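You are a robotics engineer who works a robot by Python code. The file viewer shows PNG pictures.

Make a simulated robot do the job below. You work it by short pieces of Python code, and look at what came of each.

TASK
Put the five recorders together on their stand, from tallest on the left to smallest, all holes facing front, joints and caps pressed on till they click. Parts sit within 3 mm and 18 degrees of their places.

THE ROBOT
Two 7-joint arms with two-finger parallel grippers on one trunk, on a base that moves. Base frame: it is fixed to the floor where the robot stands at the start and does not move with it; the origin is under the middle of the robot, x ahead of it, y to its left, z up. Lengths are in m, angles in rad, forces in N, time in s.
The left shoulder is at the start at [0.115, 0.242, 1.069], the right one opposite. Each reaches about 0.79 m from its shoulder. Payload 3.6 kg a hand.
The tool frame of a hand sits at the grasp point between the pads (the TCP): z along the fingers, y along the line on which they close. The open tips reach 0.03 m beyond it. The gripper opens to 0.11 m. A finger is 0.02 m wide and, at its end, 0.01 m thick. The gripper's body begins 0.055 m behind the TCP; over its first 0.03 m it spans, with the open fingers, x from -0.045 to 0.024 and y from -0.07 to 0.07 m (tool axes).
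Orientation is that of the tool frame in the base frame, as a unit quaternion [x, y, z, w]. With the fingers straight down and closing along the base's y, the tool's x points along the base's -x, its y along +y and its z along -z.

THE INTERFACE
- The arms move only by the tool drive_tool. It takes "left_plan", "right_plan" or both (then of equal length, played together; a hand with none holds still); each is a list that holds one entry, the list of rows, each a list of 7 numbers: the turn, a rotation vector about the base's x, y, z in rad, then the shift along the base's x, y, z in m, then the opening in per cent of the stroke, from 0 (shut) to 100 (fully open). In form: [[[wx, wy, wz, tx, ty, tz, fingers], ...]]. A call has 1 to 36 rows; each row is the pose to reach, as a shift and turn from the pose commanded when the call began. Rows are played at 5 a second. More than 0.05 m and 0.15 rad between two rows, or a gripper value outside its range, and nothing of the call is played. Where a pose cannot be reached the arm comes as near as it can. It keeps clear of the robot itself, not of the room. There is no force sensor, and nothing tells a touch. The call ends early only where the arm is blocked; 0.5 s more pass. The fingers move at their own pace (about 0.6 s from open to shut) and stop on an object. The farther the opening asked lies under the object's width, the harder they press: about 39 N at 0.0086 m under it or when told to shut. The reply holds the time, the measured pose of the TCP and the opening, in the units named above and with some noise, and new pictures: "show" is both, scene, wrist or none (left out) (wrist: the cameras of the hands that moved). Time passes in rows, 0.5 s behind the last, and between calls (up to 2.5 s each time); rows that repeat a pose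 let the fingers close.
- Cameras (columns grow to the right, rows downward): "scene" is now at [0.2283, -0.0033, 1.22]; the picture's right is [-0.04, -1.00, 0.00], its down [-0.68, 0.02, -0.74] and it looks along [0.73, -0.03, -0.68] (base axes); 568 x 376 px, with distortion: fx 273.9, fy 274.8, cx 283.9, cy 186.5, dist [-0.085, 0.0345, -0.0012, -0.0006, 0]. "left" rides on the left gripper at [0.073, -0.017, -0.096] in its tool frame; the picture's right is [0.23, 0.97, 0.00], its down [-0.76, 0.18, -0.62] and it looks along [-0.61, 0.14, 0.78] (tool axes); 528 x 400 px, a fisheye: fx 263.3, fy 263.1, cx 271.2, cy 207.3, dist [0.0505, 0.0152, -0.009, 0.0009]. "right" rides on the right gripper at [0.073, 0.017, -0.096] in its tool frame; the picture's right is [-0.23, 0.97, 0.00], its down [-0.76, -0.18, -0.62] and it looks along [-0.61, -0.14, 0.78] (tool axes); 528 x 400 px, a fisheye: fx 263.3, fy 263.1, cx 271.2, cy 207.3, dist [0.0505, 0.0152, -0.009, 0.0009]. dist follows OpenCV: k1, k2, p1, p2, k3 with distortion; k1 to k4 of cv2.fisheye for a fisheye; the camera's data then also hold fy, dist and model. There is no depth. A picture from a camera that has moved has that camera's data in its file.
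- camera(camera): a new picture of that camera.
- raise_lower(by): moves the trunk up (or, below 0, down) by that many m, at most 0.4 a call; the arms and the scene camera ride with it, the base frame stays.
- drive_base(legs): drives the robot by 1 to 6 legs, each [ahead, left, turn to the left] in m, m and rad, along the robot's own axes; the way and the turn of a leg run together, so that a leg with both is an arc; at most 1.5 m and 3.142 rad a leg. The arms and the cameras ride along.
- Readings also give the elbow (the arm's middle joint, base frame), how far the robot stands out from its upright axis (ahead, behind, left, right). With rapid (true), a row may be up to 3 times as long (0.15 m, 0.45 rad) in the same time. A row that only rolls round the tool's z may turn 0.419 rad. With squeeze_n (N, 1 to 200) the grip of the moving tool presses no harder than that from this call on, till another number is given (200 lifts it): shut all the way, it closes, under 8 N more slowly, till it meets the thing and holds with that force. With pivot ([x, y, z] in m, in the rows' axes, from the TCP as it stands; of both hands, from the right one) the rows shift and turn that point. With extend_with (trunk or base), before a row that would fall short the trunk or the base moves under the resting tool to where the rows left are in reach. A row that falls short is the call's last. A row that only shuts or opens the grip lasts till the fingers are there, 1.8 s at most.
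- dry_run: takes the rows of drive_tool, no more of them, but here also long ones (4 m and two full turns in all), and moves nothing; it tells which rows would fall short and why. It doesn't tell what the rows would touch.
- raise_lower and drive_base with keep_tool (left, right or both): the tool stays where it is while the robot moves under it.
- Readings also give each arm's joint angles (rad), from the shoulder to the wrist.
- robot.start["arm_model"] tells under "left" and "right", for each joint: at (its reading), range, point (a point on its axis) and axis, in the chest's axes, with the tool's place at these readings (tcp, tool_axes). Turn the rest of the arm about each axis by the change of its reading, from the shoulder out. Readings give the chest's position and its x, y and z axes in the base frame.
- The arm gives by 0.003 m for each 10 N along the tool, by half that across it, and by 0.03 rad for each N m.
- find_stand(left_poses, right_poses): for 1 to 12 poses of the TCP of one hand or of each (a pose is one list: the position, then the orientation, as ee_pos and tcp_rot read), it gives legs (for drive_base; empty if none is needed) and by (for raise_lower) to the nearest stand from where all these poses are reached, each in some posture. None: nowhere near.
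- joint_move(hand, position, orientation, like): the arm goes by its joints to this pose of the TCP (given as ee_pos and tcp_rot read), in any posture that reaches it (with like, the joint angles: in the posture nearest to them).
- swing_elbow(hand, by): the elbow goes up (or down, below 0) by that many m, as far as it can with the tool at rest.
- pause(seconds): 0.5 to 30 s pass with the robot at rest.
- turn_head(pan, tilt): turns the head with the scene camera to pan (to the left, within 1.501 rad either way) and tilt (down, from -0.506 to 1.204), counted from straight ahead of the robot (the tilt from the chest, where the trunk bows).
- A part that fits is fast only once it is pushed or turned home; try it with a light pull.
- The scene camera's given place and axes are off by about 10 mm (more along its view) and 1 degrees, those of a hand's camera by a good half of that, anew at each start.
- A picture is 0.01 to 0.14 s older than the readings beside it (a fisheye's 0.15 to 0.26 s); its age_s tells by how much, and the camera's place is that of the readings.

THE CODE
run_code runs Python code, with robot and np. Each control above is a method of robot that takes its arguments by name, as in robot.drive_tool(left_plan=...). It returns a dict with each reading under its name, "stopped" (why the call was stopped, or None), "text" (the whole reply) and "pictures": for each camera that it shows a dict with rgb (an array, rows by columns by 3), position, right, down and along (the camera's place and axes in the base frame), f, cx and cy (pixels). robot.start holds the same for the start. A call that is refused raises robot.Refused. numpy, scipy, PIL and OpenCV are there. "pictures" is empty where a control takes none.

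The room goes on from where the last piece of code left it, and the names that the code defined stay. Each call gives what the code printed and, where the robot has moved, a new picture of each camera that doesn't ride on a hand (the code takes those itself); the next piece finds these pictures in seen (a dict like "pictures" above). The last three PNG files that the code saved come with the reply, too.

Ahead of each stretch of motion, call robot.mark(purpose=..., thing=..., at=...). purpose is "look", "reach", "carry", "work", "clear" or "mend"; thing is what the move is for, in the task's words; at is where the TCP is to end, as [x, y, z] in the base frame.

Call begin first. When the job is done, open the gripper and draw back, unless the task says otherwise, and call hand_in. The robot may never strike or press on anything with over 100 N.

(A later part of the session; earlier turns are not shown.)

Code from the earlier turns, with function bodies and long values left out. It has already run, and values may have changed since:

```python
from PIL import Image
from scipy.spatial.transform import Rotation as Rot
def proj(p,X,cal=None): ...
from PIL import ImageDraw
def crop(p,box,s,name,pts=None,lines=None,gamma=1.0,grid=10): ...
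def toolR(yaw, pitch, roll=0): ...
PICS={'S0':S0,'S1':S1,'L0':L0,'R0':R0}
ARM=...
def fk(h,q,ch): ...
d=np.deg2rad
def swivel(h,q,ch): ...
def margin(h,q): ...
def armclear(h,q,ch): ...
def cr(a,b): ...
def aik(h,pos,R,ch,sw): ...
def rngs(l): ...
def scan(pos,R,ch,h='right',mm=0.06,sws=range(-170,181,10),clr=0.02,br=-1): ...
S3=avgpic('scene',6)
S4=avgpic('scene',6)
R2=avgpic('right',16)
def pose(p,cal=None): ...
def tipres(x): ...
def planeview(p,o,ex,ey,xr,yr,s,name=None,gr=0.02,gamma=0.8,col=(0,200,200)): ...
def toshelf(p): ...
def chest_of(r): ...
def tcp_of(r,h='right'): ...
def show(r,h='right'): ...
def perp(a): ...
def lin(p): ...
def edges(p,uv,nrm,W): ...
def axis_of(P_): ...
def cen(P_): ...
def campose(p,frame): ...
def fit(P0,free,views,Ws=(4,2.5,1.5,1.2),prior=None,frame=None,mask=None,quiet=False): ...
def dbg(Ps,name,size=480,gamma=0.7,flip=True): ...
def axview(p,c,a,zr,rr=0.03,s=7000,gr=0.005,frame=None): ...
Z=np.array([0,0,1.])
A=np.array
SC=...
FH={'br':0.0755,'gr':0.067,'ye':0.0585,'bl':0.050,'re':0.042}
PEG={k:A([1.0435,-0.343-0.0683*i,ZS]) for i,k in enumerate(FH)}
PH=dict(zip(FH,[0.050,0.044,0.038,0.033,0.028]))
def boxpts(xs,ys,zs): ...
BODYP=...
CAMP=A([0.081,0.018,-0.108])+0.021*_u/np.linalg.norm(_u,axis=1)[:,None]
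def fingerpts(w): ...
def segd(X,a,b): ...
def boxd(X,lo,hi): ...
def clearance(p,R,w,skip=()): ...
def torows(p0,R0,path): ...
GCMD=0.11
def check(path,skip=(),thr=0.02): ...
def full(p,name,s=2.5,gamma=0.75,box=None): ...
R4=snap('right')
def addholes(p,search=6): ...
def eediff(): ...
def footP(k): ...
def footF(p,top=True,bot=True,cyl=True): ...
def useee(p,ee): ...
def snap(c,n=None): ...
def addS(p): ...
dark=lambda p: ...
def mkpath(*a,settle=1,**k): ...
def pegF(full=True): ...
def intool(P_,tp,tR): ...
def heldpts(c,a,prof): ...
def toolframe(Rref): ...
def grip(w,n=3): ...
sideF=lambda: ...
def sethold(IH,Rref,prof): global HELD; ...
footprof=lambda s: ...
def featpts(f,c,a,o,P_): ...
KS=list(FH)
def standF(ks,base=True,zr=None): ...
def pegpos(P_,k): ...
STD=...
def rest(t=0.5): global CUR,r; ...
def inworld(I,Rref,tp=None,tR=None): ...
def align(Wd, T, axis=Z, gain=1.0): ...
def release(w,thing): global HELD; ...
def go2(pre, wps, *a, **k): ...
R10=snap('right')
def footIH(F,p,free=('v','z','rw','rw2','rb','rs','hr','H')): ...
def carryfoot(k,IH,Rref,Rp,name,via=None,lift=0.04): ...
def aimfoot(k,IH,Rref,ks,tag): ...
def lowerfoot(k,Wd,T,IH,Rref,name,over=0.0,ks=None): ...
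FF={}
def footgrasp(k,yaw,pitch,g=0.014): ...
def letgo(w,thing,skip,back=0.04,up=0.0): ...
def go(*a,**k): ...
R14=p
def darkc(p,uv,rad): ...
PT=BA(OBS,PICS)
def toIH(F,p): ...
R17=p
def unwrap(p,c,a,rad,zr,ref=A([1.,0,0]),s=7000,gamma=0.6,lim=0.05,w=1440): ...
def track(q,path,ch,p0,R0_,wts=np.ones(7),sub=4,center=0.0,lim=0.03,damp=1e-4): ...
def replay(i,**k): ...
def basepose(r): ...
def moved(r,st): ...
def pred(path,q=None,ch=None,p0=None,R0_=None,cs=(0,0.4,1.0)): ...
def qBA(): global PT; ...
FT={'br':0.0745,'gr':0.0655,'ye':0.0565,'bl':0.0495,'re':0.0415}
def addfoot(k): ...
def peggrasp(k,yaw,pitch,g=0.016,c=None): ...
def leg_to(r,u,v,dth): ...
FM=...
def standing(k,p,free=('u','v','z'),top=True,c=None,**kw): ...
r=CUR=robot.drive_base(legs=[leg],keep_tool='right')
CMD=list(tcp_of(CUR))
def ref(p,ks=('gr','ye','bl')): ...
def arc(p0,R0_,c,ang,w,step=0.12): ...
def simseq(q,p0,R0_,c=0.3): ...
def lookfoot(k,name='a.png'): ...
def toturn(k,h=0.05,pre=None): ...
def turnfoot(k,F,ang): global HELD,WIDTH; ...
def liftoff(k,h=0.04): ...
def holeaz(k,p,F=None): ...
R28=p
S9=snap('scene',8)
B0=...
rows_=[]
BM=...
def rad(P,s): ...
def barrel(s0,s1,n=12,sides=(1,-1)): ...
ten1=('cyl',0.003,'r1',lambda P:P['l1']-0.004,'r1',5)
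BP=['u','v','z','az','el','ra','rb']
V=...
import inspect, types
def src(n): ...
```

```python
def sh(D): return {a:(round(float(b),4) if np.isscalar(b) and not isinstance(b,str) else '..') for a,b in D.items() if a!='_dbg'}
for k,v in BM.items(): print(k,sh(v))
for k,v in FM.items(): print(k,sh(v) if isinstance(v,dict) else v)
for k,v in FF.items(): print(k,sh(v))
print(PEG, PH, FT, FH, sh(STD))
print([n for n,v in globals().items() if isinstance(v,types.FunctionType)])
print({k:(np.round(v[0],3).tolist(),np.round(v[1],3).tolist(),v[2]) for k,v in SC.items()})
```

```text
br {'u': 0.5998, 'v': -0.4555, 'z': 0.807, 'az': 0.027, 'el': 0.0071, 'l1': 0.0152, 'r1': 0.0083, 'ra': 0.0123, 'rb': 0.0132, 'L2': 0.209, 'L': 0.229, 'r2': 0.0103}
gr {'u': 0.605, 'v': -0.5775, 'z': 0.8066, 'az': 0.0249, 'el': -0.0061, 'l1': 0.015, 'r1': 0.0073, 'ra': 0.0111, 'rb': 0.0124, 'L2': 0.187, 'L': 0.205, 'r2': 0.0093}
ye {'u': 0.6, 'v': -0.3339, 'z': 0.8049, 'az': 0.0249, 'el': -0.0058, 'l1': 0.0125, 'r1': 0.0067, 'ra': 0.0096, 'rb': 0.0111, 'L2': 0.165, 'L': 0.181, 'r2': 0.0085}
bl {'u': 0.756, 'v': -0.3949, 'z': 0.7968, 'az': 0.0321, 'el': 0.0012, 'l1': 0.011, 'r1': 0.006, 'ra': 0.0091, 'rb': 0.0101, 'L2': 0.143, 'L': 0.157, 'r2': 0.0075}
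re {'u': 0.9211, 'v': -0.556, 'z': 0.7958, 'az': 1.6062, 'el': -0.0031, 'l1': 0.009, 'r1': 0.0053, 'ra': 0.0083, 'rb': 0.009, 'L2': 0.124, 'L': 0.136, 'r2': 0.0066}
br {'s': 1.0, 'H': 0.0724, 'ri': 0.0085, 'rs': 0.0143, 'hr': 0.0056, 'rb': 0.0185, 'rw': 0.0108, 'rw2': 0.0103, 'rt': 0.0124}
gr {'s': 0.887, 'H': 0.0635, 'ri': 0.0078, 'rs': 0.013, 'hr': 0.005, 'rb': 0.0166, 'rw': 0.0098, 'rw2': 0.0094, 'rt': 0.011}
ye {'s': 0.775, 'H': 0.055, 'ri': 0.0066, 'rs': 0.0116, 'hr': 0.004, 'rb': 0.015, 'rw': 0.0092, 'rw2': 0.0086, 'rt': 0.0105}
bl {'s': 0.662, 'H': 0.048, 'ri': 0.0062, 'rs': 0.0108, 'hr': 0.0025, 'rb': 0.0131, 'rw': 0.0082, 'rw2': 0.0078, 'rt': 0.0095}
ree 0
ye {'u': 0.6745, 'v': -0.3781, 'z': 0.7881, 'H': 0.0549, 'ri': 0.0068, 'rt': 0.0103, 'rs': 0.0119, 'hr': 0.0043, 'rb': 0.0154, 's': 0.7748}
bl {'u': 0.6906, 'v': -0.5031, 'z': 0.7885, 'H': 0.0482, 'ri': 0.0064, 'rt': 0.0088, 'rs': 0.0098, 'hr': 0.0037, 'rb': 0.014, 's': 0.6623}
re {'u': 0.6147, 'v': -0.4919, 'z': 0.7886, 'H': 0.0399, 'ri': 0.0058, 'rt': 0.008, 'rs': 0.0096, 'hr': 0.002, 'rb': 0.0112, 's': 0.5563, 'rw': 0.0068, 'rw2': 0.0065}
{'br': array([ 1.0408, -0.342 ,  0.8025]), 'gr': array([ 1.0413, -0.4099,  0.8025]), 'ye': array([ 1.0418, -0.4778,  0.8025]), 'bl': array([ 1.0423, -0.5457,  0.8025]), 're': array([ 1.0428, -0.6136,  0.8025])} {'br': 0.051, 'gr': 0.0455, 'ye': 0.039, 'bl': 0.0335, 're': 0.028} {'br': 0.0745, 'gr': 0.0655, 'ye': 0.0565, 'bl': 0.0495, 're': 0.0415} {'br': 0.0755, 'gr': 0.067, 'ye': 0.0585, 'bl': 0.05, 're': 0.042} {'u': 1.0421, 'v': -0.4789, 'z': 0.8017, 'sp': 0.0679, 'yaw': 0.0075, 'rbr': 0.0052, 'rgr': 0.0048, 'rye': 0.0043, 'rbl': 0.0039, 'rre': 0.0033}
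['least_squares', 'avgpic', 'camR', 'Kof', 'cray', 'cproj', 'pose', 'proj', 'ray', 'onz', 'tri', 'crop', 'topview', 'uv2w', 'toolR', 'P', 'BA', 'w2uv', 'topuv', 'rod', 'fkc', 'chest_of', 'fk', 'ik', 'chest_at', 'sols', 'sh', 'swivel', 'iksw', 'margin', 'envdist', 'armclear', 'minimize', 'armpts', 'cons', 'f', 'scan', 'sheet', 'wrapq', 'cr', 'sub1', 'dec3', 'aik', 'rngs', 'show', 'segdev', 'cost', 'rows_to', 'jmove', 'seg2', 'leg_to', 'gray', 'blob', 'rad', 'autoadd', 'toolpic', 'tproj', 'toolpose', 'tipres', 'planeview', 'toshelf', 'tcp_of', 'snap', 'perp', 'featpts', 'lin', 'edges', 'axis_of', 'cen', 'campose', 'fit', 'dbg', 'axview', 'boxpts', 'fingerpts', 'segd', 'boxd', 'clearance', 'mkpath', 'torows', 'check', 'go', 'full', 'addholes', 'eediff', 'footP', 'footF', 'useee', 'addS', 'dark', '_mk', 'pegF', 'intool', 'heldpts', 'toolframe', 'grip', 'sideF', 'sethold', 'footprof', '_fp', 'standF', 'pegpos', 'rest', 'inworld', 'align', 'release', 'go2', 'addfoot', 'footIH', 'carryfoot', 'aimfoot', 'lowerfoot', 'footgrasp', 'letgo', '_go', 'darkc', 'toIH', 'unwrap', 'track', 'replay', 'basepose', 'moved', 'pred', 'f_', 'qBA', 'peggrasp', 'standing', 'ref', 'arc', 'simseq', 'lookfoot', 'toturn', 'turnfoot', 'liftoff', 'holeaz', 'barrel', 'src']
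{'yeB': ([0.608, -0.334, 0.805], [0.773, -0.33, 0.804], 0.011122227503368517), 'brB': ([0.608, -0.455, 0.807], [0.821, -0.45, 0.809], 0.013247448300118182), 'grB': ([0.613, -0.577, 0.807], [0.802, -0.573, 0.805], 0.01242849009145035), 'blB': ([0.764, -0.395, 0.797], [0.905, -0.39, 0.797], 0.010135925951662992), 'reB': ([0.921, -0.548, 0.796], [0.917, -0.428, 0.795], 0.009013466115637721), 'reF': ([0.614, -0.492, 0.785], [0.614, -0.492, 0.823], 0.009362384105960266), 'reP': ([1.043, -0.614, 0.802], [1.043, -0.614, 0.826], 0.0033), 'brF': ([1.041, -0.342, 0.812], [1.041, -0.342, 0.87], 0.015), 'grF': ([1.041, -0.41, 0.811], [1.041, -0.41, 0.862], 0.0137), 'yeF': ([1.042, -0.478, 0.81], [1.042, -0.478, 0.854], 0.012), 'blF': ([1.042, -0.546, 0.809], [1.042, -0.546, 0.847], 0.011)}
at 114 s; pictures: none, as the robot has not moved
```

```python
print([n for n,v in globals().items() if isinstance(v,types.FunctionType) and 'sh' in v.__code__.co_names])
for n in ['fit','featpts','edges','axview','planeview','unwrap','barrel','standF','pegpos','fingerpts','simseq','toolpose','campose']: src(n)
print(BODYP.min(0),BODYP.max(0),CAMP.min(0),CAMP.max(0))
full(PICS['S9'],'a.png',2.8); full(PICS['R30'],'b.png',2.5)
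```

```text
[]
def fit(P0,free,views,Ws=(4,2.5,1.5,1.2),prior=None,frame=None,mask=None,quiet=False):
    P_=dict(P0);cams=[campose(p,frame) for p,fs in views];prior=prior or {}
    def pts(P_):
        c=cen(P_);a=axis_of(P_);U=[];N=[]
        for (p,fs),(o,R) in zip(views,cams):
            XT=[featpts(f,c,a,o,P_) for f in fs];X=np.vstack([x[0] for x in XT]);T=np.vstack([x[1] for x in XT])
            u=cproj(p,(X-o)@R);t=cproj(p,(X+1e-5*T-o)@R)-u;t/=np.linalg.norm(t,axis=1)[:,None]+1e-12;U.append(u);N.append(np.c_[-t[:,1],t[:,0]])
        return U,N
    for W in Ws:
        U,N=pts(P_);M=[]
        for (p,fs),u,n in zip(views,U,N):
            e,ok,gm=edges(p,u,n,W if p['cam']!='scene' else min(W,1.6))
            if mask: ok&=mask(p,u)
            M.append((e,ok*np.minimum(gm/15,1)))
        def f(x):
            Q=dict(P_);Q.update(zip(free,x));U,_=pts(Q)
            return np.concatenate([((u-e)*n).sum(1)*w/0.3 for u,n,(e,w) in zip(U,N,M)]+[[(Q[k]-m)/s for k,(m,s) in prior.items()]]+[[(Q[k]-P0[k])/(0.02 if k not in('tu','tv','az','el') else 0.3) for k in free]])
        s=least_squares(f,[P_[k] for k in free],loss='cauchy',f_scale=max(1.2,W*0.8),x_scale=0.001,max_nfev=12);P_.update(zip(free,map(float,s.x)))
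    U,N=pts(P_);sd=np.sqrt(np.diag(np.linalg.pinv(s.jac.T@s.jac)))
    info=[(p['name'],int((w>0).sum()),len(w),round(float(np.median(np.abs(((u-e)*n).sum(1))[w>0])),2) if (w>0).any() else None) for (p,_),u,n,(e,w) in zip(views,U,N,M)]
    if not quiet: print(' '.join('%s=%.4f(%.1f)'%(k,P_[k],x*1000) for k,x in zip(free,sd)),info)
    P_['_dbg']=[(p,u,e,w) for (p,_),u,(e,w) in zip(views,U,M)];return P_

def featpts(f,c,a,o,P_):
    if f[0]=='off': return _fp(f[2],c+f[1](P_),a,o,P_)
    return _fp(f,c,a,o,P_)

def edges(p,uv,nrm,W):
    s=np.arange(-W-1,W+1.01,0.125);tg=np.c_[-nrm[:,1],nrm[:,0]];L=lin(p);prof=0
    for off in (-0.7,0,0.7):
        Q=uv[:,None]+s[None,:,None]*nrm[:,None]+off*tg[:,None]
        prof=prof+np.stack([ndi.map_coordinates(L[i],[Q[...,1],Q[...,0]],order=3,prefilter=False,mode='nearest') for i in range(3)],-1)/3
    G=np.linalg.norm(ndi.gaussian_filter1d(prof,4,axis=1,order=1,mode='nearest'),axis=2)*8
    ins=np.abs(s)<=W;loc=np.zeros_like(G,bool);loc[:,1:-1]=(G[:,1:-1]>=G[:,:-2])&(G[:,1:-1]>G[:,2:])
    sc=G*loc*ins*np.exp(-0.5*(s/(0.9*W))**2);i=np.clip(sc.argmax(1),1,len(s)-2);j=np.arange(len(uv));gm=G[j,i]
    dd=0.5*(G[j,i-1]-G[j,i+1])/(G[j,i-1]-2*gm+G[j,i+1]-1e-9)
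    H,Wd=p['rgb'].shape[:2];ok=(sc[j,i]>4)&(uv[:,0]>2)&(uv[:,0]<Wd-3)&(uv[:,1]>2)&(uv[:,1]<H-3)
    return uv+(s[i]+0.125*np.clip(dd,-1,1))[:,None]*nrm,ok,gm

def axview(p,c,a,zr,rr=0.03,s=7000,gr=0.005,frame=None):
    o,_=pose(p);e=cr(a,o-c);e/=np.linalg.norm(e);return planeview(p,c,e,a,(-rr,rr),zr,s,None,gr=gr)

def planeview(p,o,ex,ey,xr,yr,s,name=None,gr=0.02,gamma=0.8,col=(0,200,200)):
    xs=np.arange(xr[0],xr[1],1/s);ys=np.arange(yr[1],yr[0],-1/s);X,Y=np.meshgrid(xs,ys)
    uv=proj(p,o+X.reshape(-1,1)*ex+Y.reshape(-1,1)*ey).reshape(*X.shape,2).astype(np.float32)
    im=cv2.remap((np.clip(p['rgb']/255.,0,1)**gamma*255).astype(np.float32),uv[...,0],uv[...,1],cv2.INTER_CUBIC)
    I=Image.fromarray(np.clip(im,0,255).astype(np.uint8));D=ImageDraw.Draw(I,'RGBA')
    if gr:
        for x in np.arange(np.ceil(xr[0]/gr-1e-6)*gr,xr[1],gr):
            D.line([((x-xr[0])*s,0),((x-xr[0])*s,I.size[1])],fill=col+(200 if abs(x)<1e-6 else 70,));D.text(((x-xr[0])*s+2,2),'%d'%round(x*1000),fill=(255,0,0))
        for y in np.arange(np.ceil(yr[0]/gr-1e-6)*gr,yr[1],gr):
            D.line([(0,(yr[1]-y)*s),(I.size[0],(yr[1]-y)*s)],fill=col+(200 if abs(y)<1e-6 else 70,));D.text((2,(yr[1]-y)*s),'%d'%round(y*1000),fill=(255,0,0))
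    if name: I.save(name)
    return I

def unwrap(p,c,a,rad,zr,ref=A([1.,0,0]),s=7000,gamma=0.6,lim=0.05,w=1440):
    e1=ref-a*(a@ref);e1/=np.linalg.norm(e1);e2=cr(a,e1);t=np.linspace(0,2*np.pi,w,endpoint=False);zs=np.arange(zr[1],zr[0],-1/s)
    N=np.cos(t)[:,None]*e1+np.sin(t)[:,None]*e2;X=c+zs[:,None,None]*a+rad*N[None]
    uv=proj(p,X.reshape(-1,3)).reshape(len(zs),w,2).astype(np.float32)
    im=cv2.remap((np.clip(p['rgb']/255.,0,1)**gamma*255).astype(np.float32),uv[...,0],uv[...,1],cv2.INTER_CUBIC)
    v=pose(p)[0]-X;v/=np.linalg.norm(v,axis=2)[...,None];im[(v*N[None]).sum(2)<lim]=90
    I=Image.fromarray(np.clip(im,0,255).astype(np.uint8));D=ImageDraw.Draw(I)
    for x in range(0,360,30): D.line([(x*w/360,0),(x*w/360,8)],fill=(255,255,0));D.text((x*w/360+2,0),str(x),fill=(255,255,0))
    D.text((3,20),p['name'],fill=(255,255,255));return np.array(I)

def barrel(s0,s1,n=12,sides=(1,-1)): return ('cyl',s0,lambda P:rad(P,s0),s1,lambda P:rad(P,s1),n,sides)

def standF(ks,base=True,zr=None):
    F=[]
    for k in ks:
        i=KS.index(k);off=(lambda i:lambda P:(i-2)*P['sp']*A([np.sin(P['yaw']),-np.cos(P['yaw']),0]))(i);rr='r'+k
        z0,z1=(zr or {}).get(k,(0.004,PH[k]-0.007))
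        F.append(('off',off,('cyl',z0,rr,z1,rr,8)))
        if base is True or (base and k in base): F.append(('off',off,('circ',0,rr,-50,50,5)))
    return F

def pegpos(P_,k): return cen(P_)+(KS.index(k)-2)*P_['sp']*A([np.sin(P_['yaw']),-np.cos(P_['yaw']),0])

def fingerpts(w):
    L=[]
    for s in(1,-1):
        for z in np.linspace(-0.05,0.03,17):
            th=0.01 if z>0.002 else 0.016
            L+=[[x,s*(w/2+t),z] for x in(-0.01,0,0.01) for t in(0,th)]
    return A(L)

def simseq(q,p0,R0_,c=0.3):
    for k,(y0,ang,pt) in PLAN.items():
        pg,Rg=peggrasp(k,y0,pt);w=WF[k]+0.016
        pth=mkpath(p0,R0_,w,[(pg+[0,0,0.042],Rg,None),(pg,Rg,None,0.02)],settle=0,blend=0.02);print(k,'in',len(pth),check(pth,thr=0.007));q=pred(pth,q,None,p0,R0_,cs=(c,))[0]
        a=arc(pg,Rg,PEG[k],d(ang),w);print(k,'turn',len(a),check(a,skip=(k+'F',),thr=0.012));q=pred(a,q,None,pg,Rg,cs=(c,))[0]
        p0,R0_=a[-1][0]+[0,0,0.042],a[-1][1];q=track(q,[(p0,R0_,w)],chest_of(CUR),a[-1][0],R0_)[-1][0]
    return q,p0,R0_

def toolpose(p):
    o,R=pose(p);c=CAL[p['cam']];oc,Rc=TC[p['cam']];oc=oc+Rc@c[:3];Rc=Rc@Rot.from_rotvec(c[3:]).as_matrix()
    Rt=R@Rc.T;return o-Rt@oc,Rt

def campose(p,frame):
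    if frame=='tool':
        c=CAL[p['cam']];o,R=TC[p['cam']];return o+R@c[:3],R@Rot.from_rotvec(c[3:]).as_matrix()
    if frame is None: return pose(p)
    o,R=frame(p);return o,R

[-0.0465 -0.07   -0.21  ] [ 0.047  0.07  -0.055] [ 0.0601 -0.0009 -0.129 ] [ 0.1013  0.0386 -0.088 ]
at 114 s; pictures: a.png, b.png
```

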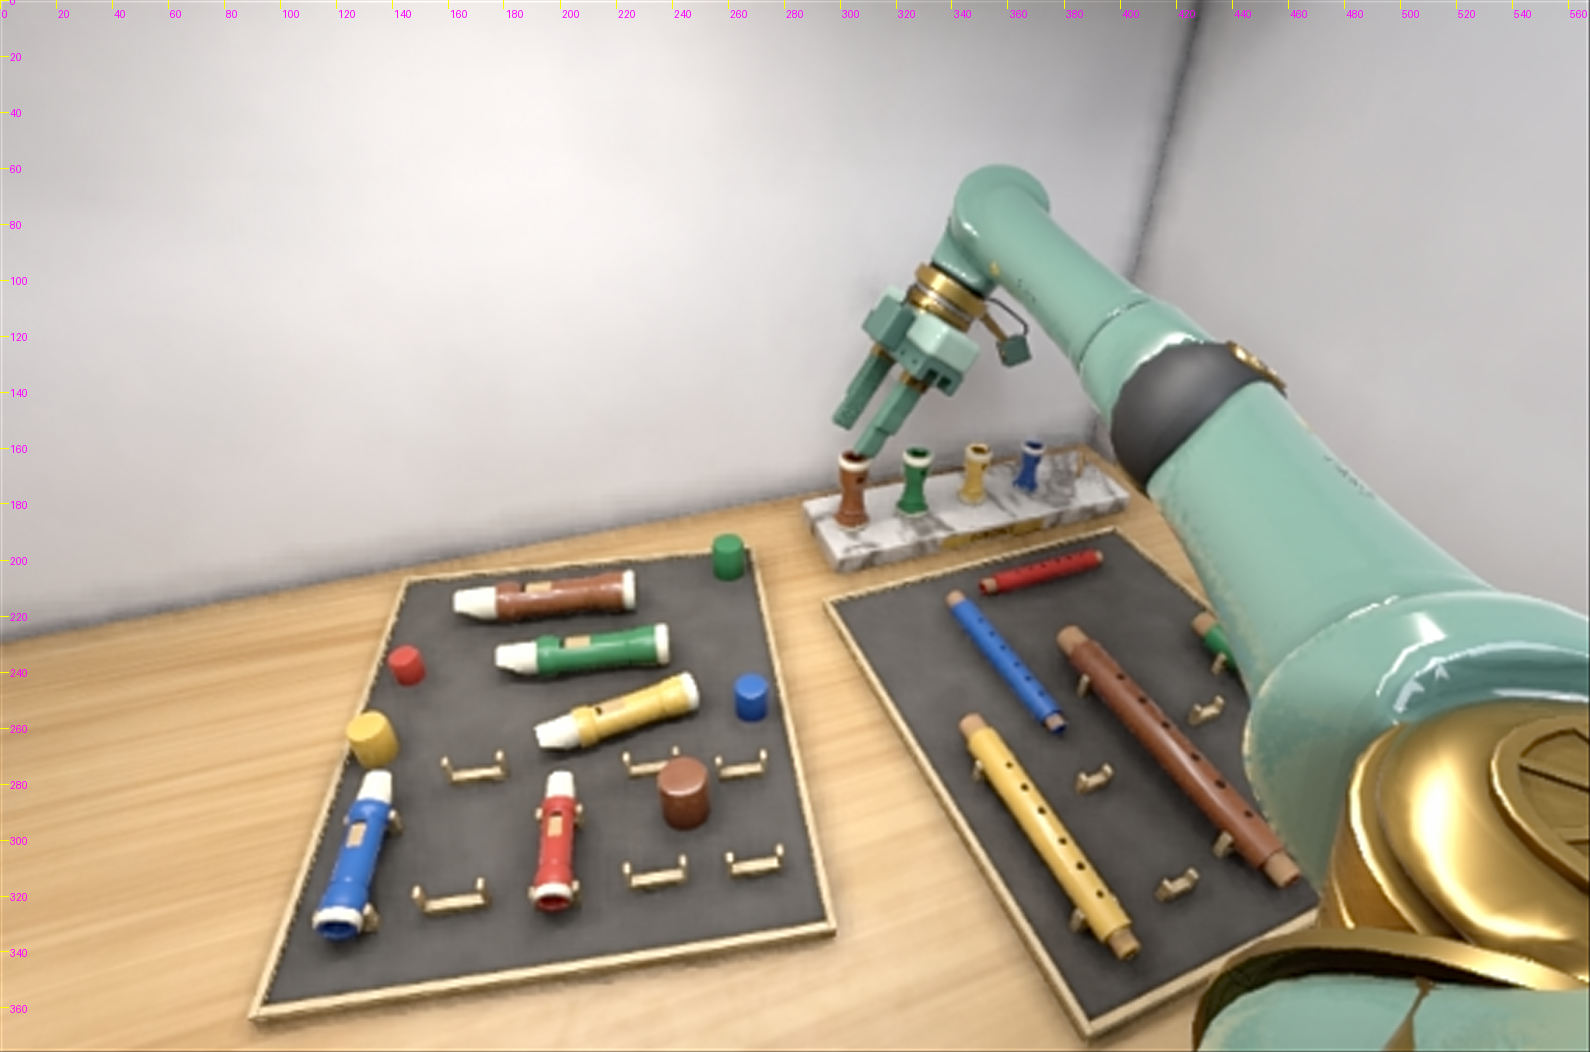

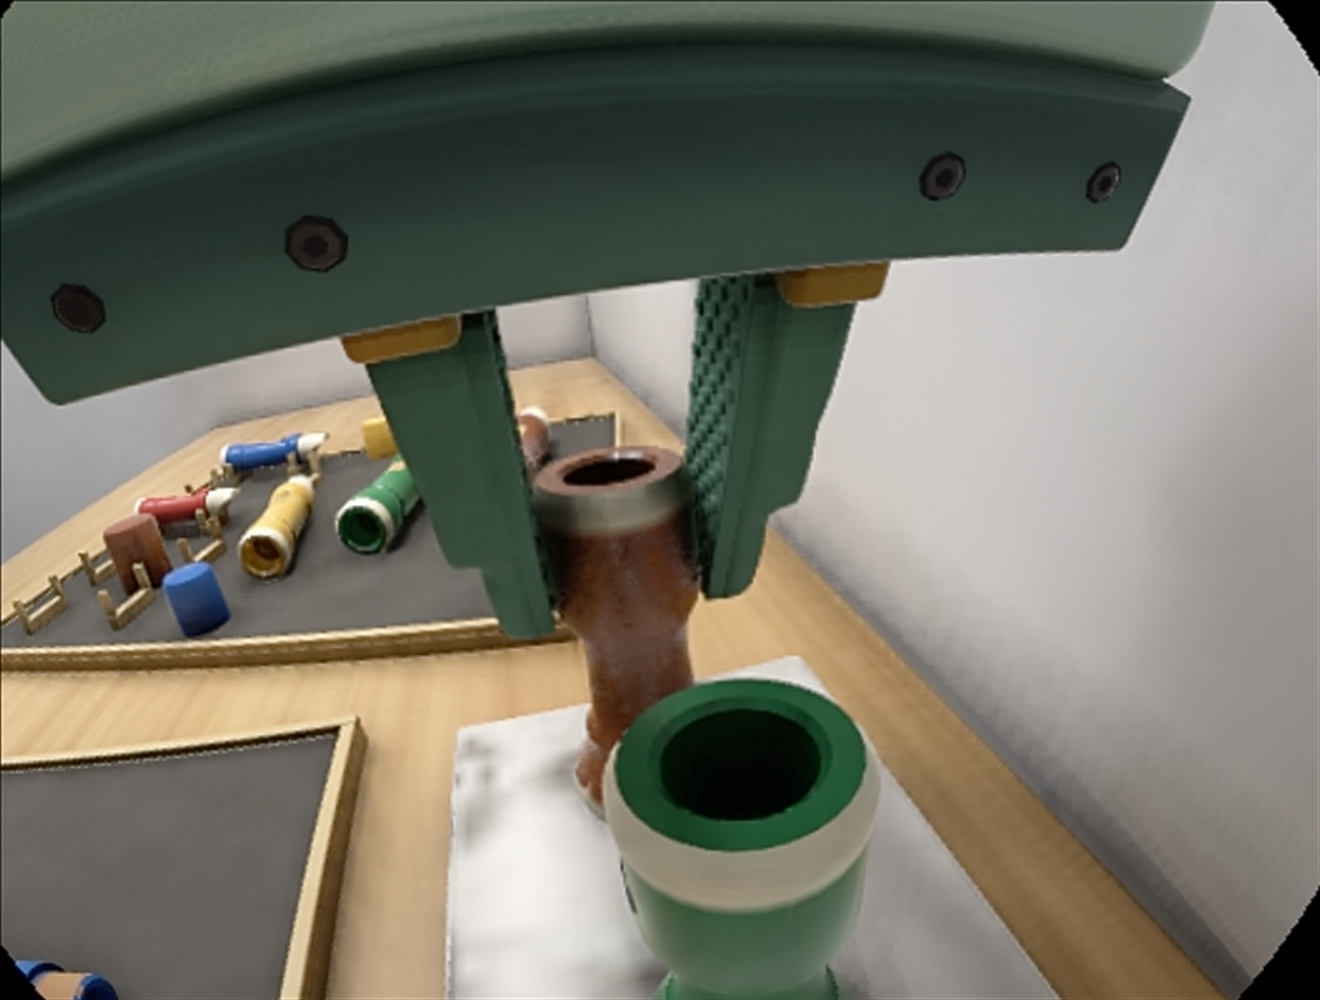

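```python
print(np.round(ARM['right']['rng'],2))
def partD(P_,roll=0.):
    # rotation from the upright place (holes to -u) to the lying pose (holes up, rolled by roll about the axis)
    a=axis_of(P_);n=Z-a*(a@Z);n/=np.linalg.norm(n);n=Rot.from_rotvec(a*roll).apply(n)
    return Rot.from_matrix(np.c_[-n,cr(a,-n),a])
def lygrasp(P_,s,yawp,pitchp,g=0.017,roll=0.):
    Rp=toolR(d(yawp),d(pitchp));R=partD(P_,roll)*Rp;return cen(P_)+s*axis_of(P_)-g*R.as_matrix()[:,2],R,Rp
ch=chest_of(CUR)
for k in KS:
    for yawp in (0,-15):
        for pp in (65,75,85):
            s=0.065 if k in('br','gr','ye') else 0.05
            pg,Rg,Rp=lygrasp(BM[k],s,yawp,pp)
            pl=PEG[k]+[0,0,FT[k]-BM[k]['l1']+s]-0.017*Rp.as_matrix()[:,2]
            print(k,yawp,pp,'pick',rngs(scan(pg,Rg,ch)),'up',rngs(scan(pg+[0,0,0.07],Rg,ch)),'place',rngs(scan(pl,Rp,ch)),check([(pg,Rg,0.04)],skip=(k+'B',),thr=0.015),check([(pl,Rp,0.04)],thr=0.025))
```

```text
[[-1.15  2.97]
 [-0.4   2.57]
 [-2.57  2.57]
 [ 0.03  2.51]
 [-2.86  2.86]
 [-2.86  2.86]
 [-3.    3.  ]]
br 0 65 pick -160..-60,80..170 up -160..-60,90..160 place -150..-50,50..150 {'tray': (0.0065, 'fing', 0)} {}
br 0 75 pick -160..-60,70..170 up -160..-60,80..150 place -150..-90,-70..-60,60..140 {'tray': (0.0074, 'fing', 0)} {}
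br 0 85 pick -160..-60,70..170 up -150..-60,70..140 place -140..-90,-60..-60,60..140 {'tray': (0.0087, 'fing', 0)} {}
br -15 65 pick -170..-170,-150..-60,90..180 up -150..-50,100..150 place -140..-120,-50..-50,50..150 {'tray': (-0.0007, 'fing', 0)} {}
br -15 75 pick -170..-170,-150..-60,80..180 up -150..-50,90..150 place -140..-120,60..140 {'tray': (0.0001, 'fing', 0)} {}
br -15 85 pick - up - place -140..-120,60..130 {'tray': (0.0014, 'fing', 0)} {}
gr 0 65 pick -150..-50,80..170 up -150..-50,90..160 place -160..-50,50..150,170..170 {'tray': (0.0051, 'fing', 0)} {}
gr 0 75 pick -160..-50,70..170 up -160..-60,80..160 place -160..-60,60..140,170..170 {'tray': (0.006, 'fing', 0)} {}
gr 0 85 pick -170..-50,60..170 up -150..-60,70..160 place -150..-60,60..130,170..180 {'tray': (0.0073, 'fing', 0)} {'blB': (0.0214, 'cam', 0)}
gr -15 65 pick -170..-170,-140..-60,90..180 up -140..-40,90..170 place -150..-50,50..160 {'tray': (-0.0021, 'fing', 0)} {}
gr -15 75 pick -170..-170,-150..-60,80..180 up -150..-40,80..160 place -150..-60,60..140 {'tray': (-0.0013, 'fing', 0)} {}
gr -15 85 pick -170..-60,70..180 up -150..-50,70..150 place -140..-60,60..130,170..170 {'tray': (-0.0, 'fing', 0)} {}
ye 0 65 pick -150..-120,70..160 up -160..-130,90..150 place -170..-50,50..140,170..180 {'tray': (0.0035, 'fing', 0)} {}
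ye 0 75 pick - up - place -170..-50,50..130,170..180 {'tray': (0.0043, 'fing', 0)} {}
ye 0 85 pick - up - place -170..-60,60..130,160..180 {'tray': (0.0056, 'fing', 0)} {'reB': (0.0192, 'cam', 0)}
ye -15 65 pick -140..-140,80..150 up -140..-140,100..150 place -170..-50,50..150 {'tray': (-0.0037, 'fing', 0)} {}
ye -15 75 pick - up - place -160..-60,60..140,180..180 {'tray': (-0.0029, 'fing', 0)} {}
ye -15 85 pick - up - place -150..-60,60..140,170..180 {'tray': (-0.0017, 'fing', 0)} {'reB': (0.018, 'cam', 0)}
bl 0 65 pick -150..-60,80..150 up -160..-70,90..140 place -170..-40,40..130,150..180 {'tray': (-0.0041, 'fing', 0), 'brB': (0.0078, 'fing', 0)} {}
bl 0 75 pick -160..-60,70..160 up -170..-70,80..150 place -170..-50,50..120,150..180 {'tray': (-0.0033, 'fing', 0), 'brB': (0.0076, 'fing', 0)} {'reB': (0.0237, 'cam', 0)}
bl 0 85 pick -160..-60,60..170 up -170..-60,70..160 place -170..-60,60..110,150..180 {'tray': (-0.002, 'fing', 0), 'brB': (0.0079, 'fing', 0)} {'tray': (0.0164, 'cam', 0), 'reB': (-0.0016, 'cam', 0)}
bl -15 65 pick -150..-50,90..160 up -150..-50,100..160 place -170..-50,50..150,180..180 {'tray': (-0.0114, 'fing', 0), 'brB': (0.0132, 'fing', 0)} {}
bl -15 75 pick -150..-50,80..160 up -150..-50,90..150 place -170..-50,50..140,170..180 {'tray': (-0.0105, 'fing', 0), 'brB': (0.0145, 'fing', 0)} {'reB': (0.0213, 'cam', 0)}
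bl -15 85 pick -150..-100,-60..-60,70..160 up -150..-110,-70..-50,80..150 place -170..-60,60..130,170..180 {'tray': (-0.0093, 'fing', 0), 'brB': (0.0145, 'fing', 0)} {'tray': (0.0164, 'cam', 0), 'reB': (-0.0015, 'cam', 0)}
re 0 65 pick -140..-40,40..170 up -150..-30,70..170 place -170..-30,30..180 {'tray': (-0.0054, 'fing', 0)} {'right': (0.0164, 'body', 0)}
re 0 75 pick -160..-40,40..170 up -160..-30,60..170 place -170..-40,40..180 {'tray': (-0.0045, 'fing', 0)} {'right': (0.0164, 'body', 0)}
re 0 85 pick -170..-30,30..160 up -170..-40,50..150 place -170..-50,50..70,90..180 {'tray': (-0.0032, 'fing', 0)} {'tray': (0.0104, 'cam', 0), 'right': (0.0164, 'body', 0), 'reB': (0.0234, 'cam', 0)}
re -15 65 pick -160..-160,-120..-50,50..170 up -170..-170,-150..-40,40..160 place -170..-40,40..140,170..180 {'tray': (-0.0126, 'fing', 0), 'brB': (0.0143, 'body', 0)} {}
re -15 75 pick -160..-160,-120..-50,50..180 up -160..-30,30..180 place -170..-50,50..130,170..180 {'tray': (-0.0118, 'fing', 0)} {'reB': (0.0164, 'cam', 0)}
re -15 85 pick -170..-50,50..160 up -170..-40,30..160 place -170..-60,60..120,160..180 {'tray': (-0.0105, 'fing', 0)} {'tray': (0.0104, 'cam', 0), 'reB': (-0.0059, 'cam', 0)}
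at 114 s; pictures: none, as the robot has not moved
```

```python
def simpath(q,p0,R0_,w0,wps,cs=(0.3,),skip=(),thr=0.012,**k):
    pth=mkpath(p0,R0_,w0,wps,settle=0,**k);print(len(pth),'rows',check(pth,skip=skip,thr=thr));qs=pred(pth,q,None,p0,R0_,cs=cs)
    return qs[len(qs)//2],pth[-1][0],pth[-1][1],pth[-1][2]
st0=(A(CUR['right_joint angles']),CMD[0],CMD[1],GCMD)
for pp in (65,72):
    k='br';s=0.068
    pg,Rg,Rp=lygrasp(BM[k],s,0,pp);zt=Rg.as_matrix()[:,2]
    print('pitch',pp)
    st=simpath(*st0,[(CMD[0]+[-0.03,0,0.02],CMD[1],None),(pg-0.07*zt,Rg,0.045),(pg,Rg,None,0.02)],cs=(0,0.3,1),skip=('brB',))
    pl=PEG[k]+[0,0,FT[k]+0.012+s]-0.017*Rp.as_matrix()[:,2]
    st=simpath(*st,[(pg+[0.01,0,0.05],Rg,None),(pl+[-0.07,0,0.02],Rp,None),(pl,Rp,None)],cs=(0,0.3,1),skip=('brB',))
```

```text
pitch 65
20 rows {'tray': (0.0065, 'fing', 19)}
  c 0 [ 1.1   1.99 -1.36  2.16  2.29 -1.67  1.02] sw 118 maxerr 0.0000 minmarg 0.32 q6 [-2.14 -1.67] {'right': 0.057}
  c 0.3 [ 0.7   2.05 -1.11  2.16  2.3  -1.43  0.87] sw 131 maxerr 0.0000 minmarg 0.33 q6 [-2.16 -1.43] {}
  c 1 [ 0.62  2.07 -1.07  2.16  2.31 -1.38  0.83] sw 133 maxerr 0.0000 minmarg 0.33 q6 [-2.22 -1.38] {}
17 rows {}
  c 0 [ 1.05  1.53 -0.86  1.97  0.74 -1.06  1.56] sw 91 maxerr 0.0000 minmarg 0.20 q6 [-1.52 -1.06] {}
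  c 0.3 [ 0.95  1.52 -0.76  1.97  0.75 -1.06  1.56] sw 91 maxerr 0.0000 minmarg 0.20 q6 [-1.51 -1.06] {}
  c 1 [ 0.84  1.52 -0.65  1.97  0.75 -1.07  1.55] sw 90 maxerr 0.0000 minmarg 0.20 q6 [-1.48 -1.05] {}
pitch 72
19 rows {'tray': (0.0071, 'fing', 18)}
  c 0 [ 1.08  2.07 -1.37  2.24  2.16 -1.48  0.95] sw 121 maxerr 0.0000 minmarg 0.28 q6 [-2.14 -1.48] {'right': 0.058}
  c 0.3 [ 0.75  2.12 -1.18  2.24  2.18 -1.26  0.83] sw 132 maxerr 0.0000 minmarg 0.28 q6 [-2.16 -1.26] {}
  c 1 [ 0.69  2.14 -1.15  2.24  2.18 -1.22  0.81] sw 135 maxerr 0.0000 minmarg 0.28 q6 [-2.21 -1.22] {}
17 rows {}
  c 0 [ 1.13  1.55 -1.04  2.    0.48 -1.01  1.76] sw 95 maxerr 0.0000 minmarg 0.13 q6 [-1.35 -0.98] {}
  c 0.3 [ 1.02  1.54 -0.92  2.    0.48 -1.02  1.76] sw 95 maxerr 0.0000 minmarg 0.13 q6 [-1.34 -0.96] {}
  c 1 [ 0.87  1.54 -0.76  2.    0.48 -1.02  1.75] sw 94 maxerr 0.0000 minmarg 0.13 q6 [-1.32 -0.96] {}
at 114 s; pictures: none, as the robot has not moved
```

```python
BP={'br':(0.066,0,68,0.018),'gr':(0.064,0,68,0.018),'ye':(0.066,0,65,0.018),'bl':(0.05,0,75,0.024),'re':(0.045,-3,75,0.024)}
def simbody(st,k,cs=(0.3,)):
    s,yp,pp,g=BP[k];pg,Rg,Rp=lygrasp(BM[k],s,yp,pp,g);zt=Rg.as_matrix()[:,2];print('--',k)
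    st=simpath(*st,[(st[1]+[-0.05,0,0.01],st[2],None),(pg+[0,0,0.06],Rg,0.04),(pg,Rg,None,0.02)],cs=cs,skip=(k+'B',))
    pl=PEG[k]+[0,0,FT[k]+0.012+s]-g*Rp.as_matrix()[:,2]
    return simpath(*st,[(pg+[0.01,0,0.05],Rg,None),(pl+[-0.05,0,0.01],Rp,None),(pl,Rp,None)],cs=cs,skip=(k+'B',))
def simred(st,yaw=68,pt=32,cs=(0.3,)):
    pg,Rg=footgrasp('re',yaw,pt,0.018);print('-- red foot',rngs(scan(pg,Rg,ch)))
    st=simpath(*st,[(st[1]+[-0.05,0,0.01],st[2],None),(pg+[0,0,0.06],Rg,0.033),(pg,Rg,None,0.02)],cs=cs,skip=('reF','brB'))
    Rp=toolR(d(yaw-98),d(pt));pl=PEG['re']+[0,0,0.07]-0.018*Rp.as_matrix()[:,2]
    return simpath(*st,[(pg+[0.01,0,0.05],Rg,None),(pl+[-0.05,0,0.01],Rp,None),(pl,Rp,None)],cs=cs,skip=('reF','brB'))
for c in (0.05,0.6):
    print('==========',c)
    st=simbody(st0,'br',(c,));st=simred(st,cs=(c,))
    for k in KS[1:]: st=simbody(st,k,(c,))
```

```text
========== 0.05
-- br
19 rows {'tray': (0.0076, 'fing', 18), 'brF': (0.0106, 'fing', 0)}
  c 0.05 [ 0.86  2.06 -1.22  2.2   2.24 -1.44  0.9 ] sw 127 maxerr 0.0000 minmarg 0.29 q6 [-2.12 -1.44] {}
17 rows {}
  c 0.05 [ 1.13  1.54 -0.99  1.99  0.62 -1.03  1.66] sw 93 maxerr 0.0000 minmarg 0.21 q6 [-1.54 -1.03] {}
-- red foot -170..-170,-110..-90,50..80,170..180
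16 rows {}
  c 0.05 [-0.37  2.31 -1.54  2.13  0.69  1.37 -0.68] sw -144 maxerr 0.0127 minmarg 0.03 q6 [-1.07  1.62] {'right': 0.05}
18 rows {}
  c 0.05 [-0.85  2.52 -0.92  1.05  0.86  0.67  2.36] sw -146 maxerr 0.0000 minmarg 0.03 q6 [0.52 1.53] {'right': 0.047}
-- gr
14 rows {'tray': (0.0063, 'fing', 13)}
  c 0.05 [-0.35  2.41 -1.1   1.84 -0.24  0.78  2.11] sw -164 maxerr 0.0000 minmarg 0.03 q6 [0.54 0.92] {}
17 rows {}
  c 0.05 [-0.01  2.14 -0.43  1.9   0.01 -0.68  2.66] sw 141 maxerr 0.0000 minmarg 0.03 q6 [-0.75  0.88] {}
-- ye
18 rows {'tray': (0.0044, 'fing', 17)}
  c 0.05 [-0.12  2.24 -0.37  2.33  2.38 -0.98  0.99] sw 146 maxerr 0.0000 minmarg 0.03 q6 [-1.07 -0.28] {}
17 rows {}
  c 0.05 [ 1.07  1.78 -1.11  1.76  0.6  -0.48  1.46] sw 107 maxerr 0.0000 minmarg 0.18 q6 [-1.11 -0.48] {'right': 0.059}
-- bl
17 rows {'tray': (0.0035, 'fing', 16), 'brB': (0.0095, 'fing', 16)}
  c 0.05 [-0.1   2.01 -0.24  1.86  2.39 -1.29  0.87] sw 132 maxerr 0.0000 minmarg 0.35 q6 [-1.34 -0.48] {'right': 0.059}
17 rows {}
  c 0.05 [ 2.1   1.84 -2.09  1.6   0.03 -0.23  1.63] sw 98 maxerr 0.0000 minmarg 0.38 q6 [-1.37 -0.23] {'right': 0.045}
-- re
22 rows {'tray': (0.0007, 'fing', 21)}
  c 0.05 [-0.54  2.49 -0.55  1.55 -0.58  0.56  1.37] sw -179 maxerr 0.0000 minmarg 0.03 q6 [-0.26  0.67] {'right': 0.045}
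21 rows {}
  c 0.05 [ 2.27  1.86 -2.22  1.38  0.15 -0.06  1.38] sw 97 maxerr 0.0000 minmarg 0.05 q6 [-0.09  0.68] {}
========== 0.6
-- br
19 rows {'tray': (0.0076, 'fing', 18), 'brF': (0.0106, 'fing', 0)}
  c 0.6 [ 0.65  2.1  -1.1   2.2   2.26 -1.3   0.81] sw 134 maxerr 0.0000 minmarg 0.29 q6 [-2.16 -1.3 ] {}
17 rows {}
  c 0.6 [ 0.89  1.53 -0.74  1.99  0.63 -1.04  1.64] sw 92 maxerr 0.0000 minmarg 0.21 q6 [-1.38 -1.01] {}
-- red foot -170..-170,-110..-90,50..80,170..180
16 rows {}
  c 0.6 [ 0.07  2.32 -1.68  2.13  0.53  1.05 -0.35] sw -164 maxerr 0.0128 minmarg 0.03 q6 [-1.06  1.59] {'right': 0.05}
18 rows {}
  c 0.6 [-0.75  2.45 -0.8   1.05  0.59  0.57  2.53] sw -158 maxerr 0.0000 minmarg 0.07 q6 [0.35 1.09] {'right': 0.047}
-- gr
14 rows {'tray': (0.0063, 'fing', 13)}
  c 0.6 [-0.26  2.38 -1.1   1.84 -0.39  0.8   2.24] sw -170 maxerr 0.0000 minmarg 0.04 q6 [0.42 0.92] {}
17 rows {}
  c 0.6 [ 0.61  1.75 -0.66  1.9   0.43 -0.71  1.81] sw 109 maxerr 0.0000 minmarg 0.03 q6 [-0.73  0.9 ] {}
-- ye
18 rows {'tray': (0.0044, 'fing', 17)}
  c 0.6 [ 0.32  1.83 -0.54  2.33  2.28 -1.52  1.39] sw 117 maxerr 0.0000 minmarg 0.15 q6 [-1.52 -0.72] {}
17 rows {}
  c 0.6 [ 1.13  1.77 -1.16  1.76  0.62 -0.48  1.43] sw 106 maxerr 0.0000 minmarg 0.18 q6 [-1.58 -0.48] {'right': 0.055}
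-- bl
17 rows {'tray': (0.0035, 'fing', 16), 'brB': (0.0095, 'fing', 16)}
  c 0.6 [ 0.28  1.66 -0.32  1.86  2.28 -1.76  1.18] sw 105 maxerr 0.0000 minmarg 0.45 q6 [-1.76 -0.49] {'right': 0.059}
17 rows {}
  c 0.6 [ 2.05  1.83 -2.05  1.6  -0.03 -0.23  1.71] sw 99 maxerr 0.0000 minmarg 0.49 q6 [-1.86 -0.23] {'right': 0.045}
-- re
22 rows {'tray': (0.0007, 'fing', 21)}
  c 0.6 [-0.51  2.45 -0.52  1.55 -0.72  0.59  1.46] sw 177 maxerr 0.0000 minmarg 0.03 q6 [-0.26  0.67] {'right': 0.045}
21 rows {}
  c 0.6 [ 2.28  1.86 -2.23  1.38  0.25 -0.06  1.28] sw 96 maxerr 0.0000 minmarg 0.11 q6 [-0.09  0.74] {}
at 114 s; pictures: none, as the robot has not moved
```

```python
def qsim(st,wps,c=0.3):
    q,p0,R0_,w0=st;pth=mkpath(p0,R0_,w0,wps,settle=0);o=track(q,pth,ch,p0,R0_,center=c,sub=3)
    cl=min(min(v[0] for v in armclear('right',qq,ch).values() if v[1]!='grip') for qq,_ in o[::2]+o[-1:])
    return (o[-1][0],pth[-1][0],pth[-1][1],pth[-1][2]),'sw%4.0f err%.3f mg%.2f q6[%.2f %.2f] cl%.3f'%(swivel('right',o[-1][0],ch),max(e for _,e in o),min(margin('right',qq) for qq,_ in o),min(qq[5] for qq,_ in o),max(qq[5] for qq,_ in o),cl)
import io,contextlib
with contextlib.redirect_stdout(io.StringIO()): stbr=simbody(st0,'br',(0.3,))
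for nm,st in (('now',st0),('br',stbr)):
  for yaw,pt in [(30,45),(35,38),(45,33),(45,45),(55,28),(68,22),(68,45),(98,38)]:
    pg,Rg=footgrasp('re',yaw,pt,0.018)
    s1,t1=qsim(st,[(st[1]+[-0.05,0,0.01],st[2],None),(pg+[0,0,0.06],Rg,0.033),(pg,Rg,None,0.02)])
    Rp=toolR(d(yaw-98),d(pt));pl=PEG['re']+[0,0,0.04]-0.018*Rp.as_matrix()[:,2]
    s2,t2=qsim(s1,[(pg+[0.01,0,0.05],Rg,None),(pl+[-0.05,0,0.04],Rp,None),(pl,Rp,None)])
    print(nm,yaw,pt,rngs(scan(pg,Rg,ch)),'|',t1,'|',t2,'|',rngs(scan(pl,Rp,ch)))
```

```text
now 30 45 -170..-110,30..80,170..180 | sw 135 err0.092 mg0.04 q6[-2.13 -0.32] cl0.062 | sw-177 err0.044 mg0.03 q6[-0.85 0.59] cl0.084 | -170..-170,-130..180
now 35 38 -170..-100,30..80,170..180 | sw 140 err0.086 mg0.08 q6[-2.13 -0.33] cl0.062 | sw 171 err0.028 mg0.04 q6[-0.80 0.35] cl0.733 | -170..-170,-140..180
now 45 33 -170..-160,-140..-90,40..80,160..180 | sw 142 err0.052 mg0.03 q6[-2.13 -0.55] cl0.062 | sw 179 err0.023 mg0.03 q6[-0.62 0.06] cl0.074 | -150..180
now 45 45 -170..-100,40..80,160..180 | sw 132 err0.078 mg0.06 q6[-2.13 -0.70] cl0.052 | sw-165 err0.027 mg0.03 q6[-0.71 0.44] cl0.057 | -170..-160,-140..180
now 55 28 -170..-170,-120..-90,50..80,170..180 | sw 144 err0.040 mg0.04 q6[-2.13 -0.63] cl0.062 | sw 166 err0.022 mg0.04 q6[-0.73 -0.21] cl0.068 | -160..160
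now 68 22 -170..-170,-100..-80,50..80,150..150,180..180 | sw 146 err0.034 mg0.05 q6[-2.13 -0.68] cl0.062 | sw 143 err0.015 mg0.03 q6[-0.97 -0.58] cl0.072 | -170..150
now 68 45 -170..-100,60..80,160..180 | sw 122 err0.041 mg0.03 q6[-2.13 -1.21] cl0.018 | sw 180 err0.018 mg0.03 q6[-1.29 0.18] cl0.016 | -170..-20,20..180
now 98 38 -170..-170,70..80,100..120,180..180 | sw 109 err0.000 mg0.03 q6[-2.13 -1.51] cl0.025 | sw 101 err0.000 mg0.04 q6[-1.74 -0.74] cl-0.003 | -170..130,160..180
br 30 45 -170..-110,30..80,170..180 | sw 158 err0.094 mg0.04 q6[-1.07 -0.08] cl0.067 | sw 165 err0.072 mg0.03 q6[-0.93 -0.06] cl0.086 | -170..-170,-130..180
br 35 38 -170..-100,30..80,170..180 | sw-144 err0.024 mg0.03 q6[-1.07 1.84] cl0.068 | sw-179 err0.017 mg0.03 q6[-0.63 1.50] cl0.388 | -170..-170,-140..180
br 45 33 -170..-160,-140..-90,40..80,160..180 | sw-131 err0.021 mg0.05 q6[-1.06 2.09] cl0.068 | sw 153 err0.000 mg0.03 q6[-0.77 1.65] cl0.072 | -150..180
br 45 45 -170..-100,40..80,160..180 | sw-171 err0.007 mg0.05 q6[-1.06 1.25] cl0.048 | sw 175 err0.022 mg0.03 q6[-0.46 1.20] cl0.048 | -170..-160,-140..180
br 55 28 -170..-170,-120..-90,50..80,170..180 | sw-127 err0.030 mg0.03 q6[-1.06 2.05] cl0.068 | sw-150 err0.003 mg0.03 q6[0.40 1.61] cl0.071 | -160..160
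br 68 22 -170..-170,-100..-80,50..80,150..150,180..180 | sw-173 err0.043 mg0.03 q6[-1.06 2.81] cl0.069 | sw-159 err0.011 mg0.03 q6[0.49 1.15] cl0.068 | -170..150
br 68 45 -170..-100,60..80,160..180 | sw 159 err0.000 mg0.03 q6[-1.06 1.15] cl0.016 | sw 102 err0.000 mg0.11 q6[-0.88 1.13] cl0.015 | -170..-20,20..180
br 98 38 -170..-170,70..80,100..120,180..180 | sw 152 err0.000 mg0.12 q6[-1.06 1.33] cl0.025 | sw 162 err0.000 mg0.19 q6[0.46 1.29] cl-0.003 | -170..130,160..180
at 114 s; pictures: none, as the robot has not moved
```

```python
print(rngs(scan(CMD[0],CMD[1],ch)), CUR['right_elbow'], CUR['trunk travel left (down, up)'])
def qat(pos,R,sw,qref):
    c=[q for q in aik('right',pos,R,ch,sw) if q[5]<0 and margin('right',q)>0.03];return min(c,key=lambda q:np.abs(q-qref).sum()) if c else None
for sw in (0,20,40,60):
  q=qat(CMD[0],CMD[1],sw,st0[0]);
  if q is None: continue
  st=(q,)+st0[1:];print('start',sw,np.round(q,2),np.round(fk('right',q,ch)[2][3],3))
  for yaw,pt in [(55,33),(68,30),(80,32),(90,34)]:
    pg,Rg=footgrasp('re',yaw,pt,0.018)
    s1,t1=qsim(st,[(st[1]+[-0.05,0,0.01],st[2],None),(pg+[0,0,0.05],Rg,0.033),(pg,Rg,None,0.02)],0.2)
    Rp=toolR(d(yaw-98),d(pt));pl=PEG['re']+[0,0,0.04]-0.018*Rp.as_matrix()[:,2]
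    s2,t2=qsim(s1,[(pg+[0.01,0,0.05],Rg,None),(pl+[-0.05,0,0.04],Rp,None),(pl,Rp,None)],0.2)
    print('  ',yaw,pt,np.round(s1[0],1),t1,'|',t2,'|',check([(pg,Rg,0.031)],skip=('reF',),thr=0.012))
```

```text
-170..-170,-150..-50,-10..90,140..180 [0.8452, -0.1935, 1.0475] [-0.195, 0.568]
start 0 [ 1.47  0.7   0.24  0.59  1.73 -2.67 -0.53] [ 0.772 -0.369  1.02 ]
   55 33 [-0.5  0.2  1.5  2.2  2.6 -2.5 -0.2] sw  47 err0.000 mg0.06 q6[-2.81 -2.48] cl0.043 | sw  65 err0.000 mg0.25 q6[-2.45 -1.46] cl0.055 | {'brB': (0.0013, 'fing', 0)}
   68 30 [-0.6  0.3  1.5  2.1  2.6 -2.6 -0.2] sw  51 err0.000 mg0.06 q6[-2.81 -2.50] cl0.054 | sw 126 err0.001 mg0.17 q6[-2.53 -0.85] cl0.052 | {'brB': (0.006, 'fing', 0)}
   80 32 [-0.7  0.4  1.4  2.1  2.7 -2.5 -0.5] sw  58 err0.000 mg0.03 q6[-2.81 -2.52] cl0.044 | sw 123 err0.000 mg0.11 q6[-2.49 -0.77] cl0.033 | {'brB': (0.0088, 'fing', 0)}
   90 34 [-0.8  0.5  1.4  2.   2.7 -2.4 -0.7] sw  66 err0.000 mg0.03 q6[-2.81 -2.41] cl0.037 | sw 120 err0.000 mg0.08 q6[-2.40 -0.74] cl0.016 | {'brB': (0.0108, 'fing', 0)}
start 20 [ 1.46  0.8  -0.09  0.59  1.96 -2.5  -0.59] [ 0.766 -0.388  1.024]
   55 33 [-0.6  0.2  1.5  2.2  2.5 -2.4 -0.2] sw  49 err0.000 mg0.19 q6[-2.57 -2.29] cl0.055 | sw 130 err0.000 mg0.28 q6[-2.39 -0.88] cl0.060 | {'brB': (0.0013, 'fing', 0)}
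   68 30 [-0.6  0.3  1.5  2.1  2.6 -2.5 -0.3] sw  53 err0.000 mg0.10 q6[-2.57 -2.31] cl0.056 | sw 126 err0.000 mg0.20 q6[-2.48 -0.85] cl0.052 | {'brB': (0.006, 'fing', 0)}
   80 32 [-0.7  0.4  1.4  2.1  2.7 -2.5 -0.5] sw  58 err0.000 mg0.03 q6[-2.57 -2.33] cl0.044 | sw 123 err0.000 mg0.11 q6[-2.49 -0.77] cl0.033 | {'brB': (0.0088, 'fing', 0)}
   90 34 [-0.8  0.5  1.4  2.   2.7 -2.4 -0.7] sw  66 err0.000 mg0.03 q6[-2.57 -2.35] cl0.037 | sw 120 err0.000 mg0.08 q6[-2.40 -0.74] cl0.016 | {'brB': (0.0108, 'fing', 0)}
start 40 [ 1.5   0.89 -0.45  0.59  2.17 -2.32 -0.68] [ 0.76  -0.405  1.034]
   55 33 [-0.6  0.2  1.5  2.2  2.5 -2.3 -0.3] sw  53 err0.000 mg0.25 q6[-2.33 -1.75] cl0.060 | sw 127 err0.000 mg0.31 q6[-2.29 -0.91] cl0.060 | {'brB': (0.0013, 'fing', 0)}
   68 30 [-0.6  0.3  1.5  2.1  2.6 -2.4 -0.4] sw  56 err0.000 mg0.15 q6[-2.44 -1.83] cl0.056 | sw 124 err0.000 mg0.23 q6[-2.39 -0.87] cl0.052 | {'brB': (0.006, 'fing', 0)}
   80 32 [-0.7  0.4  1.4  2.1  2.7 -2.5 -0.5] sw  59 err0.000 mg0.04 q6[-2.51 -1.89] cl0.044 | sw 123 err0.000 mg0.12 q6[-2.47 -0.77] cl0.033 | {'brB': (0.0088, 'fing', 0)}
   90 34 [-0.8  0.5  1.4  2.   2.7 -2.4 -0.7] sw  67 err0.000 mg0.04 q6[-2.46 -1.94] cl0.037 | sw 119 err0.000 mg0.09 q6[-2.38 -0.74] cl0.016 | {'brB': (0.0108, 'fing', 0)}
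start 60 [ 1.6   0.97 -0.87  0.59  2.4  -2.15 -0.78] [ 0.756 -0.417  1.05 ]
   55 33 [ 1.2  2.5 -1.9  2.2  2.8 -0.7 -1.7] sw 140 err0.040 mg0.04 q6[-2.12 -0.70] cl0.059 | sw 176 err0.016 mg0.03 q6[-0.77 -0.05] cl0.059 | {'brB': (0.0013, 'fing', 0)}
   68 30 [ 1.2  2.5 -1.9  2.1  2.8 -0.8 -1.7] sw 139 err0.019 mg0.03 q6[-2.12 -0.84] cl0.055 | sw 163 err0.012 mg0.03 q6[-0.96 -0.29] cl0.052 | {'brB': (0.006, 'fing', 0)}
   80 32 [ 1.3  2.5 -1.9  2.1  2.7 -1.1 -1.7] sw 133 err0.002 mg0.03 q6[-2.12 -1.07] cl0.044 | sw 143 err0.000 mg0.03 q6[-1.18 -0.42] cl0.033 | {'brB': (0.0088, 'fing', 0)}
   90 34 [ 1.4  2.4 -1.8  2.   2.7 -1.3 -1.7] sw 124 err0.000 mg0.03 q6[-2.12 -1.30] cl0.037 | sw  79 err0.000 mg0.03 q6[-1.38 -0.60] cl0.016 | {'brB': (0.0108, 'fing', 0)}
at 114 s; pictures: none, as the robot has not moved
```

```python
X=A([0.622,-0.503,0.80])
def views(X,cams=('right','left','scene')):
    L=[]
    for n,p in PICS.items():
        if p['cam'] not in cams: continue
        o,R=pose(p);c=(X-o)@R
        if c[2]<0.02: continue
        uv=proj(p,X)[0];H,W=p['rgb'].shape[:2]
        if 5<uv[0]<W-5 and 5<uv[1]<H-5: L.append((round(float(np.linalg.norm(c)),3),n,np.round(uv).tolist(),np.round(o,2).tolist()))
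    return sorted(L)
V=views(X);print(V)
tiles=[]
for dd,n,uv,o in V[:6]:
    hf=0.05/dd*265;I=crop(PICS[n],(uv[0]-hf,uv[1]-hf,uv[0]+hf,uv[1]+hf),520/(2*hf),None,gamma=0.7,grid=10).resize((520,520));ImageDraw.Draw(I).text((400,500),n);tiles.append(np.array(I))
while len(tiles)<6: tiles.append(tiles[0]*0)
Image.fromarray(np.vstack([np.hstack(tiles[:3]),np.hstack(tiles[3:])])).save('a.png')
```

```text
[(0.077, 'R17', [320.0, 17.0], [0.58, -0.53, 0.85]), (0.483, 'R1', [388.0, 145.0], [0.18, -0.5, 1.0]), (0.514, 'R28', [30.0, 233.0], [1.04, -0.23, 0.91]), (0.514, 'R29', [30.0, 233.0], [1.04, -0.23, 0.91]), (0.523, 'R0', [395.0, 262.0], [0.19, -0.53, 1.09]), (0.616, 'S4', [386.0, 261.0], [0.47, -0.11, 1.25]), (0.616, 'S6', [386.0, 261.0], [0.47, -0.11, 1.25]), (0.616, 'S7', [386.0, 261.0], [0.47, -0.11, 1.25]), (0.616, 'S8', [386.0, 261.0], [0.47, -0.11, 1.25]), (0.627, 'S9', [469.0, 297.0], [0.48, -0.08, 1.24]), (0.667, 'L1', [6.0, 121.0], [0.56, 0.03, 1.19]), (0.735, 'S0', [391.0, 169.0], [0.2, -0.07, 1.23]), (0.736, 'S2', [410.0, 79.0], [0.19, -0.07, 1.2]), (0.739, 'S1', [421.0, 16.0], [0.18, -0.06, 1.19]), (0.751, 'S3', [205.0, 198.0], [0.16, -0.12, 1.25])]
at 114 s; pictures: a.png
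```

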